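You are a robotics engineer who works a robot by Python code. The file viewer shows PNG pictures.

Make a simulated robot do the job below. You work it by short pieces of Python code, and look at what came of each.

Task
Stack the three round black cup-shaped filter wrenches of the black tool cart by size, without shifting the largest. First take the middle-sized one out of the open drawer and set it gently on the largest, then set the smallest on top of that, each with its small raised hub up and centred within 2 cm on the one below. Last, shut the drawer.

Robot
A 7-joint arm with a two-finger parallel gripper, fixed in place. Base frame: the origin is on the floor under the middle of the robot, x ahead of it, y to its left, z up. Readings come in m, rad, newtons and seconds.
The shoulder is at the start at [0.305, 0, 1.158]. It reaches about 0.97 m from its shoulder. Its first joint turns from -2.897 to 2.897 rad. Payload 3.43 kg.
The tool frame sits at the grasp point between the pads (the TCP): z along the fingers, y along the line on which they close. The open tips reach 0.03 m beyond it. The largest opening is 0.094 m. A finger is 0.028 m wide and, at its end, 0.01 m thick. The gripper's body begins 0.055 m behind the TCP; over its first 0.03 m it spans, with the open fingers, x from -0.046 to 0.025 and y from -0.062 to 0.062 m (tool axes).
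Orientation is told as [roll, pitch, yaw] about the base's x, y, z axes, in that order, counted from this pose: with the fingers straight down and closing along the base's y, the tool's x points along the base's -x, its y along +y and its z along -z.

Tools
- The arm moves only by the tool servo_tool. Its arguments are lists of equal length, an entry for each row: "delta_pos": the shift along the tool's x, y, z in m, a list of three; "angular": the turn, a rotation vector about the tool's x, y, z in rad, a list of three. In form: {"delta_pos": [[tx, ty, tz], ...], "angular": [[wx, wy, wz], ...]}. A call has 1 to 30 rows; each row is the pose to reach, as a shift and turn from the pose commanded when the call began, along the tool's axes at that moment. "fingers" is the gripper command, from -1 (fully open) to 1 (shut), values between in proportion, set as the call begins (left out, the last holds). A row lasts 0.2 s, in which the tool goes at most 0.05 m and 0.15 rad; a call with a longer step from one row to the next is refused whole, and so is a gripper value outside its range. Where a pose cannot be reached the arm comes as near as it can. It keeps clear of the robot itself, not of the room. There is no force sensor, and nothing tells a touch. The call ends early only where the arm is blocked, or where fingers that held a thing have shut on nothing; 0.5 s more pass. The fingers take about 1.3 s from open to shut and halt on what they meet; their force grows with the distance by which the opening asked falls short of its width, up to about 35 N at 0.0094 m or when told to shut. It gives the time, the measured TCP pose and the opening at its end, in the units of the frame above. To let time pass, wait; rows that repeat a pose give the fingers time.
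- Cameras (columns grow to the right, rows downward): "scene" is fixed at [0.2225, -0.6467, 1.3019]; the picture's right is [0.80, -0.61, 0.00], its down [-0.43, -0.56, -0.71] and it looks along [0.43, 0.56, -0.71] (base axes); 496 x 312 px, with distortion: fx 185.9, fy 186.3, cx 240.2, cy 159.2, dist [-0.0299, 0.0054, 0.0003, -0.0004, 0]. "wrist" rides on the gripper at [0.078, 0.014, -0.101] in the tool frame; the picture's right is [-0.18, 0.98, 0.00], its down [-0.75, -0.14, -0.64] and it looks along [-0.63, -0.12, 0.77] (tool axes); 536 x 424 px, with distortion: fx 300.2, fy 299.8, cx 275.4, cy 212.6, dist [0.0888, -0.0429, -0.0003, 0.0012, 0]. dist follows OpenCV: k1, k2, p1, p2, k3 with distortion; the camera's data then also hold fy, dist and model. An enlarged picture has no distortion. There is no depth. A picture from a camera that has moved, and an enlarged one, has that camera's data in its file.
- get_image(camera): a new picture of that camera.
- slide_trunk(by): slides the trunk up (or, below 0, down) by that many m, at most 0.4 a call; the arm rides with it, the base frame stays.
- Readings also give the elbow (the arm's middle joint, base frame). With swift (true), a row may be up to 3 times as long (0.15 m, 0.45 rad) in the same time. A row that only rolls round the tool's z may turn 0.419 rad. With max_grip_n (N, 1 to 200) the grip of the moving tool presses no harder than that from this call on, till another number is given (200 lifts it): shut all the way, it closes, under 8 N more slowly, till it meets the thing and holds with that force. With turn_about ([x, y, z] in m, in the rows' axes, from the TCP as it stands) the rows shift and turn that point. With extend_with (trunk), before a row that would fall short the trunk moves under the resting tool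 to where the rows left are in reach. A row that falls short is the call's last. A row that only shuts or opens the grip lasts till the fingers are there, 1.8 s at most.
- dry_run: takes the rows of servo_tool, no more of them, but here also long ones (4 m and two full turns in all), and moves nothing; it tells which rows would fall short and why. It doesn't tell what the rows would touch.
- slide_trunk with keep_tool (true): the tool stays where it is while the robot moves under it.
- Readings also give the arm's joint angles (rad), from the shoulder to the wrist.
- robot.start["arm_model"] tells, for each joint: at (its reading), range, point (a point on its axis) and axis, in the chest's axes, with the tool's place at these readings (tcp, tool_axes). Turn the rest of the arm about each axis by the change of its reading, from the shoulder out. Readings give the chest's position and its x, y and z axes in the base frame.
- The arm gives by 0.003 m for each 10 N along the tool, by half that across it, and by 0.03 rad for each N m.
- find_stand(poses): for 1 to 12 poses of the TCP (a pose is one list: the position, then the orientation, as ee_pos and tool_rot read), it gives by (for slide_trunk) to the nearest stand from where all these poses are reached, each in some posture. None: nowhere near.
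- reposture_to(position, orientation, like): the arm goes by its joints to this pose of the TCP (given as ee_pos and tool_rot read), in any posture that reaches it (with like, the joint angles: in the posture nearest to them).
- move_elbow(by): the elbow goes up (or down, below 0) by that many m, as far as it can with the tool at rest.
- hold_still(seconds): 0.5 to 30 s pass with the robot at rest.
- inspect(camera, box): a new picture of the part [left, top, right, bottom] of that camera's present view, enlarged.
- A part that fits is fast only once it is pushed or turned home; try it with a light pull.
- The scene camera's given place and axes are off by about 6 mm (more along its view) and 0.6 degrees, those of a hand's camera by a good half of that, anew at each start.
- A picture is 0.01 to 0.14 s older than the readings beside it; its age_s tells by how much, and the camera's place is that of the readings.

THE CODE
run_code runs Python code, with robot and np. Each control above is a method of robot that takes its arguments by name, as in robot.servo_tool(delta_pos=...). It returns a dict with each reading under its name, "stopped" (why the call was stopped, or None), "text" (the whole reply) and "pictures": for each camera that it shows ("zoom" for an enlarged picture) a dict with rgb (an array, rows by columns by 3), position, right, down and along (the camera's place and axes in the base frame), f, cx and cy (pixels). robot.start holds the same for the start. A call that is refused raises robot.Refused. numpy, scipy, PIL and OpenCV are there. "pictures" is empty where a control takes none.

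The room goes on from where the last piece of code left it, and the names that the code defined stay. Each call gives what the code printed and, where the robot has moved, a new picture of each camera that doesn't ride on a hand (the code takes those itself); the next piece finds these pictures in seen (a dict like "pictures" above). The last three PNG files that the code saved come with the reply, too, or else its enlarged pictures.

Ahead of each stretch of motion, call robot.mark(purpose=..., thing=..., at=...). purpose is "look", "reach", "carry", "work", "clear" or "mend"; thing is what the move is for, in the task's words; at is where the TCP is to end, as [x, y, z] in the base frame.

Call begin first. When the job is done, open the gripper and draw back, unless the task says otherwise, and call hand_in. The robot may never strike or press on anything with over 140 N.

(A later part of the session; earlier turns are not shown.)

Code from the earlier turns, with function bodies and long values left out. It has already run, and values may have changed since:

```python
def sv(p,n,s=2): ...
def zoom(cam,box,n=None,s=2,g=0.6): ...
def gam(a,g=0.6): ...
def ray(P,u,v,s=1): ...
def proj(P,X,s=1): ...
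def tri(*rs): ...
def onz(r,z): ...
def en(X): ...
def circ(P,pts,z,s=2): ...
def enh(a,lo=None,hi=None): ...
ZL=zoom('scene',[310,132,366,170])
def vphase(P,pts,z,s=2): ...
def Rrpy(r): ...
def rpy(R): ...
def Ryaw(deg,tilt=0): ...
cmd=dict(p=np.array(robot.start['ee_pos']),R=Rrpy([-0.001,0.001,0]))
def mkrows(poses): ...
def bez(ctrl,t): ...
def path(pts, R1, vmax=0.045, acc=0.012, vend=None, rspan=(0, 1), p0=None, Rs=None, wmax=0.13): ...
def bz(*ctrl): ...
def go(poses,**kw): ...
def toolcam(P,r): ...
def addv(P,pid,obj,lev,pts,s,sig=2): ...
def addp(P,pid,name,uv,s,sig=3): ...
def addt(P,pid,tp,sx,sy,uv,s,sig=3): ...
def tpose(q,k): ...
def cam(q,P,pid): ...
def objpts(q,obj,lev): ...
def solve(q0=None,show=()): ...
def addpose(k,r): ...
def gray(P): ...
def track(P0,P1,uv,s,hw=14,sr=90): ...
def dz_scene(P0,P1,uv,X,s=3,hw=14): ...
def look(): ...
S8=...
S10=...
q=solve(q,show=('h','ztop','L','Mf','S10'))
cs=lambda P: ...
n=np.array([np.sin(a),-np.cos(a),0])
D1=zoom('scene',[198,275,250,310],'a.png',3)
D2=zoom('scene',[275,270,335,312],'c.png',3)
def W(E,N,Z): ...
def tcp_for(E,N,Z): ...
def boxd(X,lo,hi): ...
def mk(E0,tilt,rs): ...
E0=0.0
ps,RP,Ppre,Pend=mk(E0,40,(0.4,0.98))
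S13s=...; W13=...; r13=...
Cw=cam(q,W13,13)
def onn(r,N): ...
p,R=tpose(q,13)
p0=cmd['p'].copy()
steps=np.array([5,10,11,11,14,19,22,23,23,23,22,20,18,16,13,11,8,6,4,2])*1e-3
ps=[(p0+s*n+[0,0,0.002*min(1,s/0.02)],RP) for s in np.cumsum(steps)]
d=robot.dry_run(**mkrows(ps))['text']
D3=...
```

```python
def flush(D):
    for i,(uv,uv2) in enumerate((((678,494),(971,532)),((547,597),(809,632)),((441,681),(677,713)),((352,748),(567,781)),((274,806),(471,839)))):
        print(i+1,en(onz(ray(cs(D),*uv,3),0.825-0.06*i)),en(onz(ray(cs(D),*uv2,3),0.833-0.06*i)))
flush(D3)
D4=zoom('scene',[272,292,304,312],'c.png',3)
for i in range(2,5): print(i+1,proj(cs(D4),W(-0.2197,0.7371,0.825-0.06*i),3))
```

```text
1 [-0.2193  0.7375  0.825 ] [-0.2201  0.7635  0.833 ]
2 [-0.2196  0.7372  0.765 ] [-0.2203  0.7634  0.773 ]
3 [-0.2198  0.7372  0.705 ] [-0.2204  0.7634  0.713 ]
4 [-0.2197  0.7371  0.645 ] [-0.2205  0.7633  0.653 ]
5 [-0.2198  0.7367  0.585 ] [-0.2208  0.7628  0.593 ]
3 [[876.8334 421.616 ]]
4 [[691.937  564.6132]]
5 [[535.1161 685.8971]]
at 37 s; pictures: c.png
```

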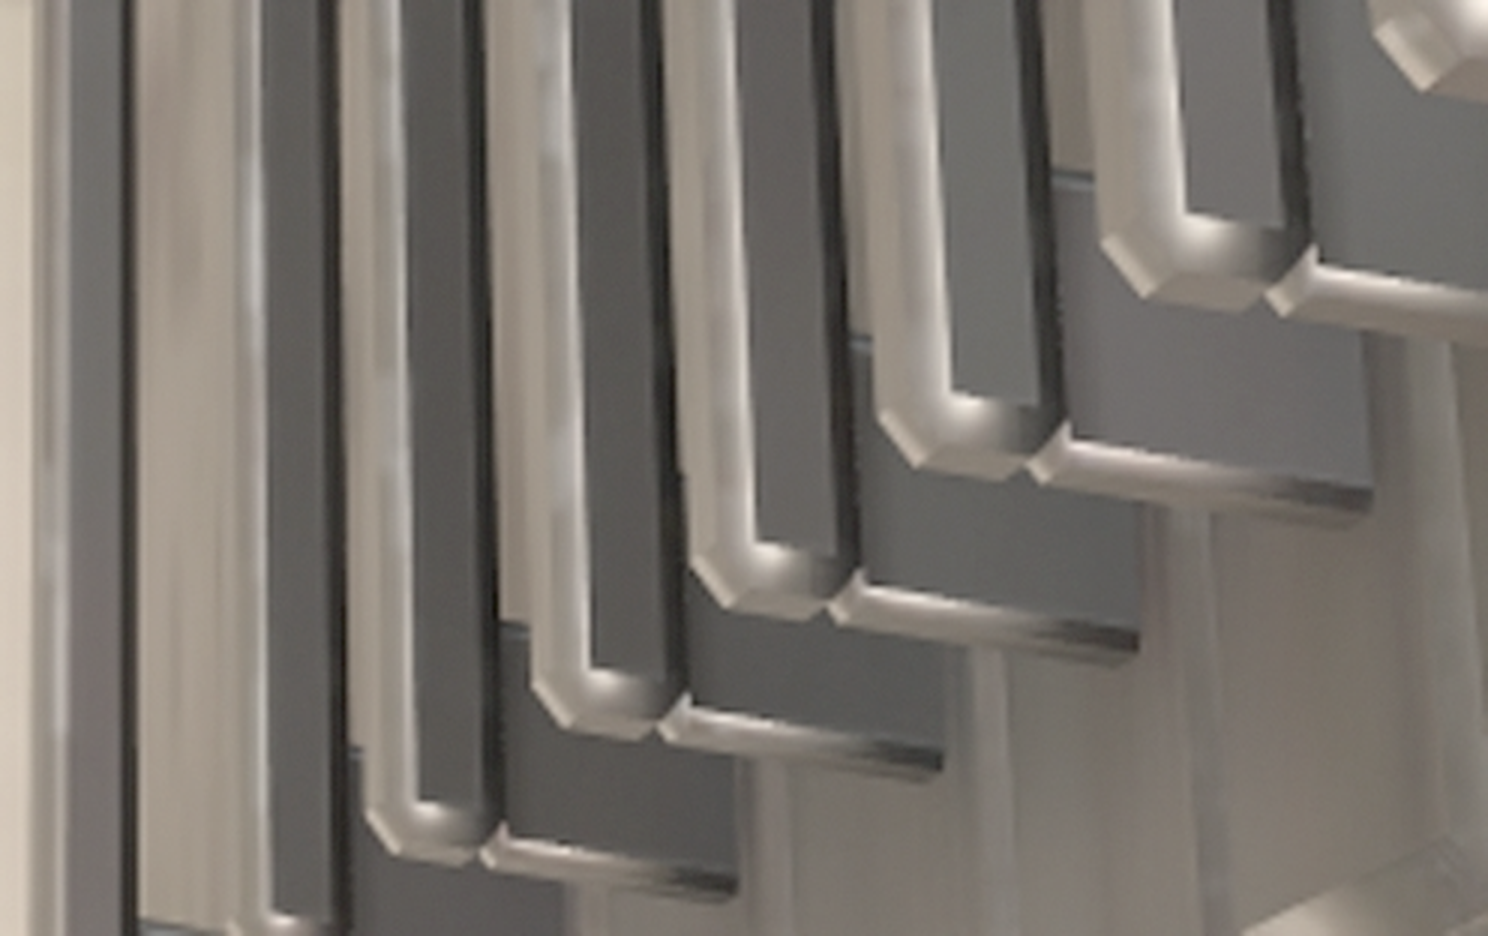

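```python
p0=cmd['p'].copy(); Pb=p0-0.14*n+[0,0,0.09]
ps=path(bz(p0,p0-0.08*n+[0,0,0.01],Pb),RP,vmax=0.035,acc=0.01)
d=robot.dry_run(**mkrows(ps))['text']; print(d)
if 'every row' in d:
    robot.mark(purpose='clear',thing='shut drawer of the tool cart',at=Pb.tolist())
    r15=go(ps,fingers=-1)
    Sf=zoom('scene',[305,100,395,172]); sv(dict(rgb=enh(Sf['rgb'],10,100)),'a.png',2)
    D5=zoom('scene',[272,292,304,312],'b.png',2)
    print('drawer',track(D4,D5,(610,700),3,25,15))
    print('S',track(S13s,Sf,(806,240),3,12,20),'M',track(S8,Sf,(637,590),3,12,20))
    ZLf=zoom('scene',[310,132,366,170]); print('L',track(ZL,ZLf,(513,572),3,14,20),track(ZL,ZLf,(790,856),3,14,20))
    print('S centre',circ(cs(S13s),[(590,290),(608,331),(660,371),(733,403),(812,417),(883,413),(930,390),(942,354)],q['ztop'][0]+2*q['h'][1]+q['h'][0],3),q['Mf'][:2],q['L'][:2])
    Zend=zoom('scene',[190,100,400,312],'c.png',2,g=1)
```

```text
every row is in reach
time: 39.3
ee_pos: [0.4013, -0.4028, 0.6934]
tool_rot: [-0.002, -0.695, -0.784]
gripper_width: 0.0937
joint angles: [0.473, 1.203, 2.276, 2.142, -0.251, -1.632, -2.168]
elbow: [0.6183, -0.1921, 0.989]
joints allow a turn about the tool's z of: [5.585, -2.094]
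trunk travel left (down, up): [-0.273, 0.217]
chest position: [0.3066, -0.0003, 1.1573]
chest axes: [[1.0, 0.0, -0.0013], [0.0, 1.0, 0.0005], [0.0013, -0.0005, 1.0]]
cmd [ 0.4012 -0.4035  0.693 ] [ 0.     -0.6981 -0.7883] err [0.0001 0.0007 0.0004]
drawer (array([610.0211, 700.0525]), 1.0)
S (array([806.011 , 239.9679]), 1.0) M (array([582.879, 565.892]), 0.912)
L (array([513.0111, 572.0713]), 0.997) (array([789.9105, 856.3822]), 0.998)
S centre (array([ 0.7292, -0.5029]), np.float64(0.0707), np.float64(0.0001)) [ 0.7291 -0.5034] [ 0.7288 -0.5033]
at 39 s; pictures: scene, a.png, b.png, c.png
```

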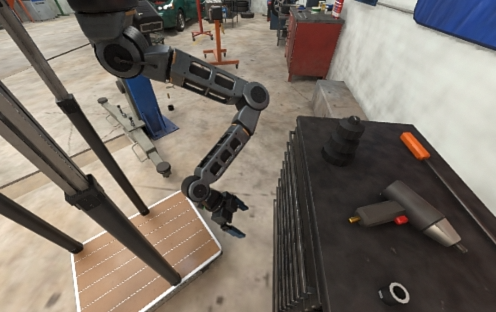

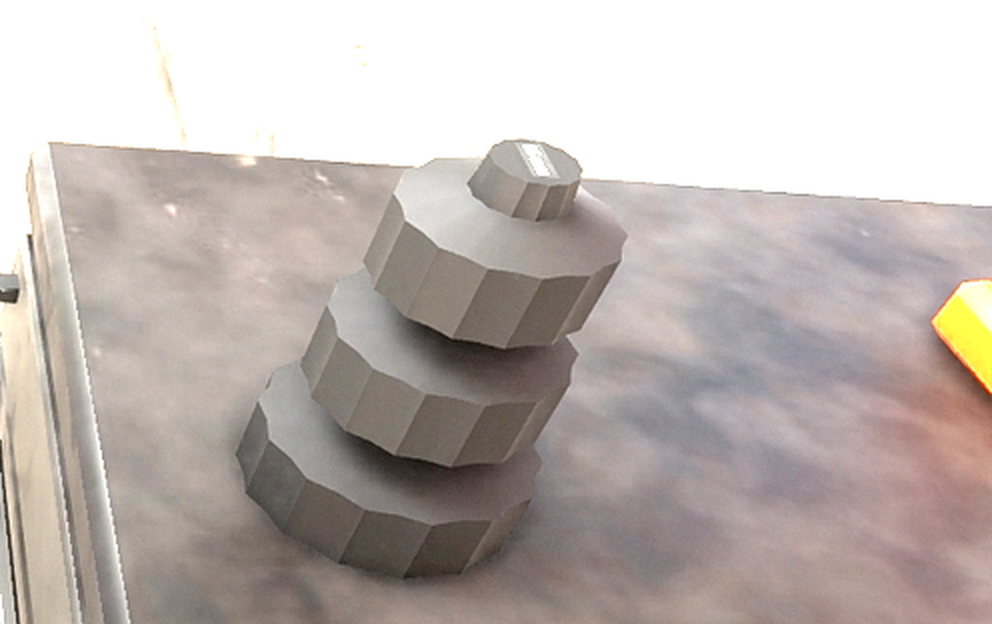

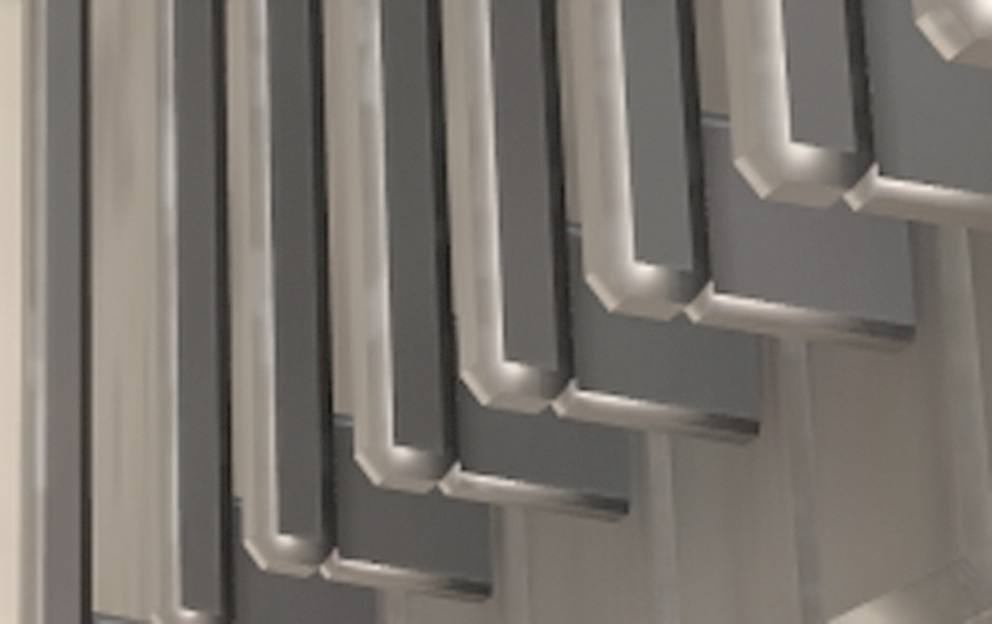

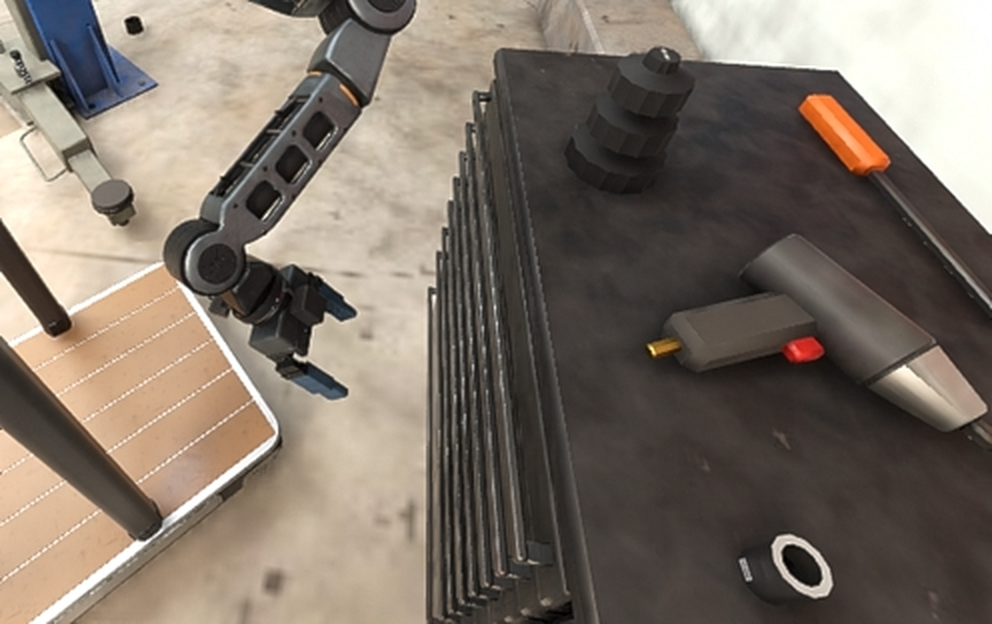

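```python
for uv in ((518,642),(507,505),(678,700),(637,590)): print(uv,track(S13s,Sf,uv,3,12,20),track(S10,Sf,uv,3,12,8))
```

```text
(518, 642) (array([517.7467, 642.1198]), 0.999) (array([519.2425, 641.6687]), 0.981)
(507, 505) (array([506.9495, 505.1316]), 0.994) (array([507.6202, 505.2576]), 0.986)
(678, 700) (array([677.8716, 699.8752]), 0.998) (array([677.8288, 699.8756]), 0.997)
(637, 590) (array([637.1159, 590.0794]), 0.997) (array([636.4669, 591.9074]), 0.928)
at 39 s; pictures: none, as the robot has not moved
```

Request:
hand_in()

```text
Handed in.
```

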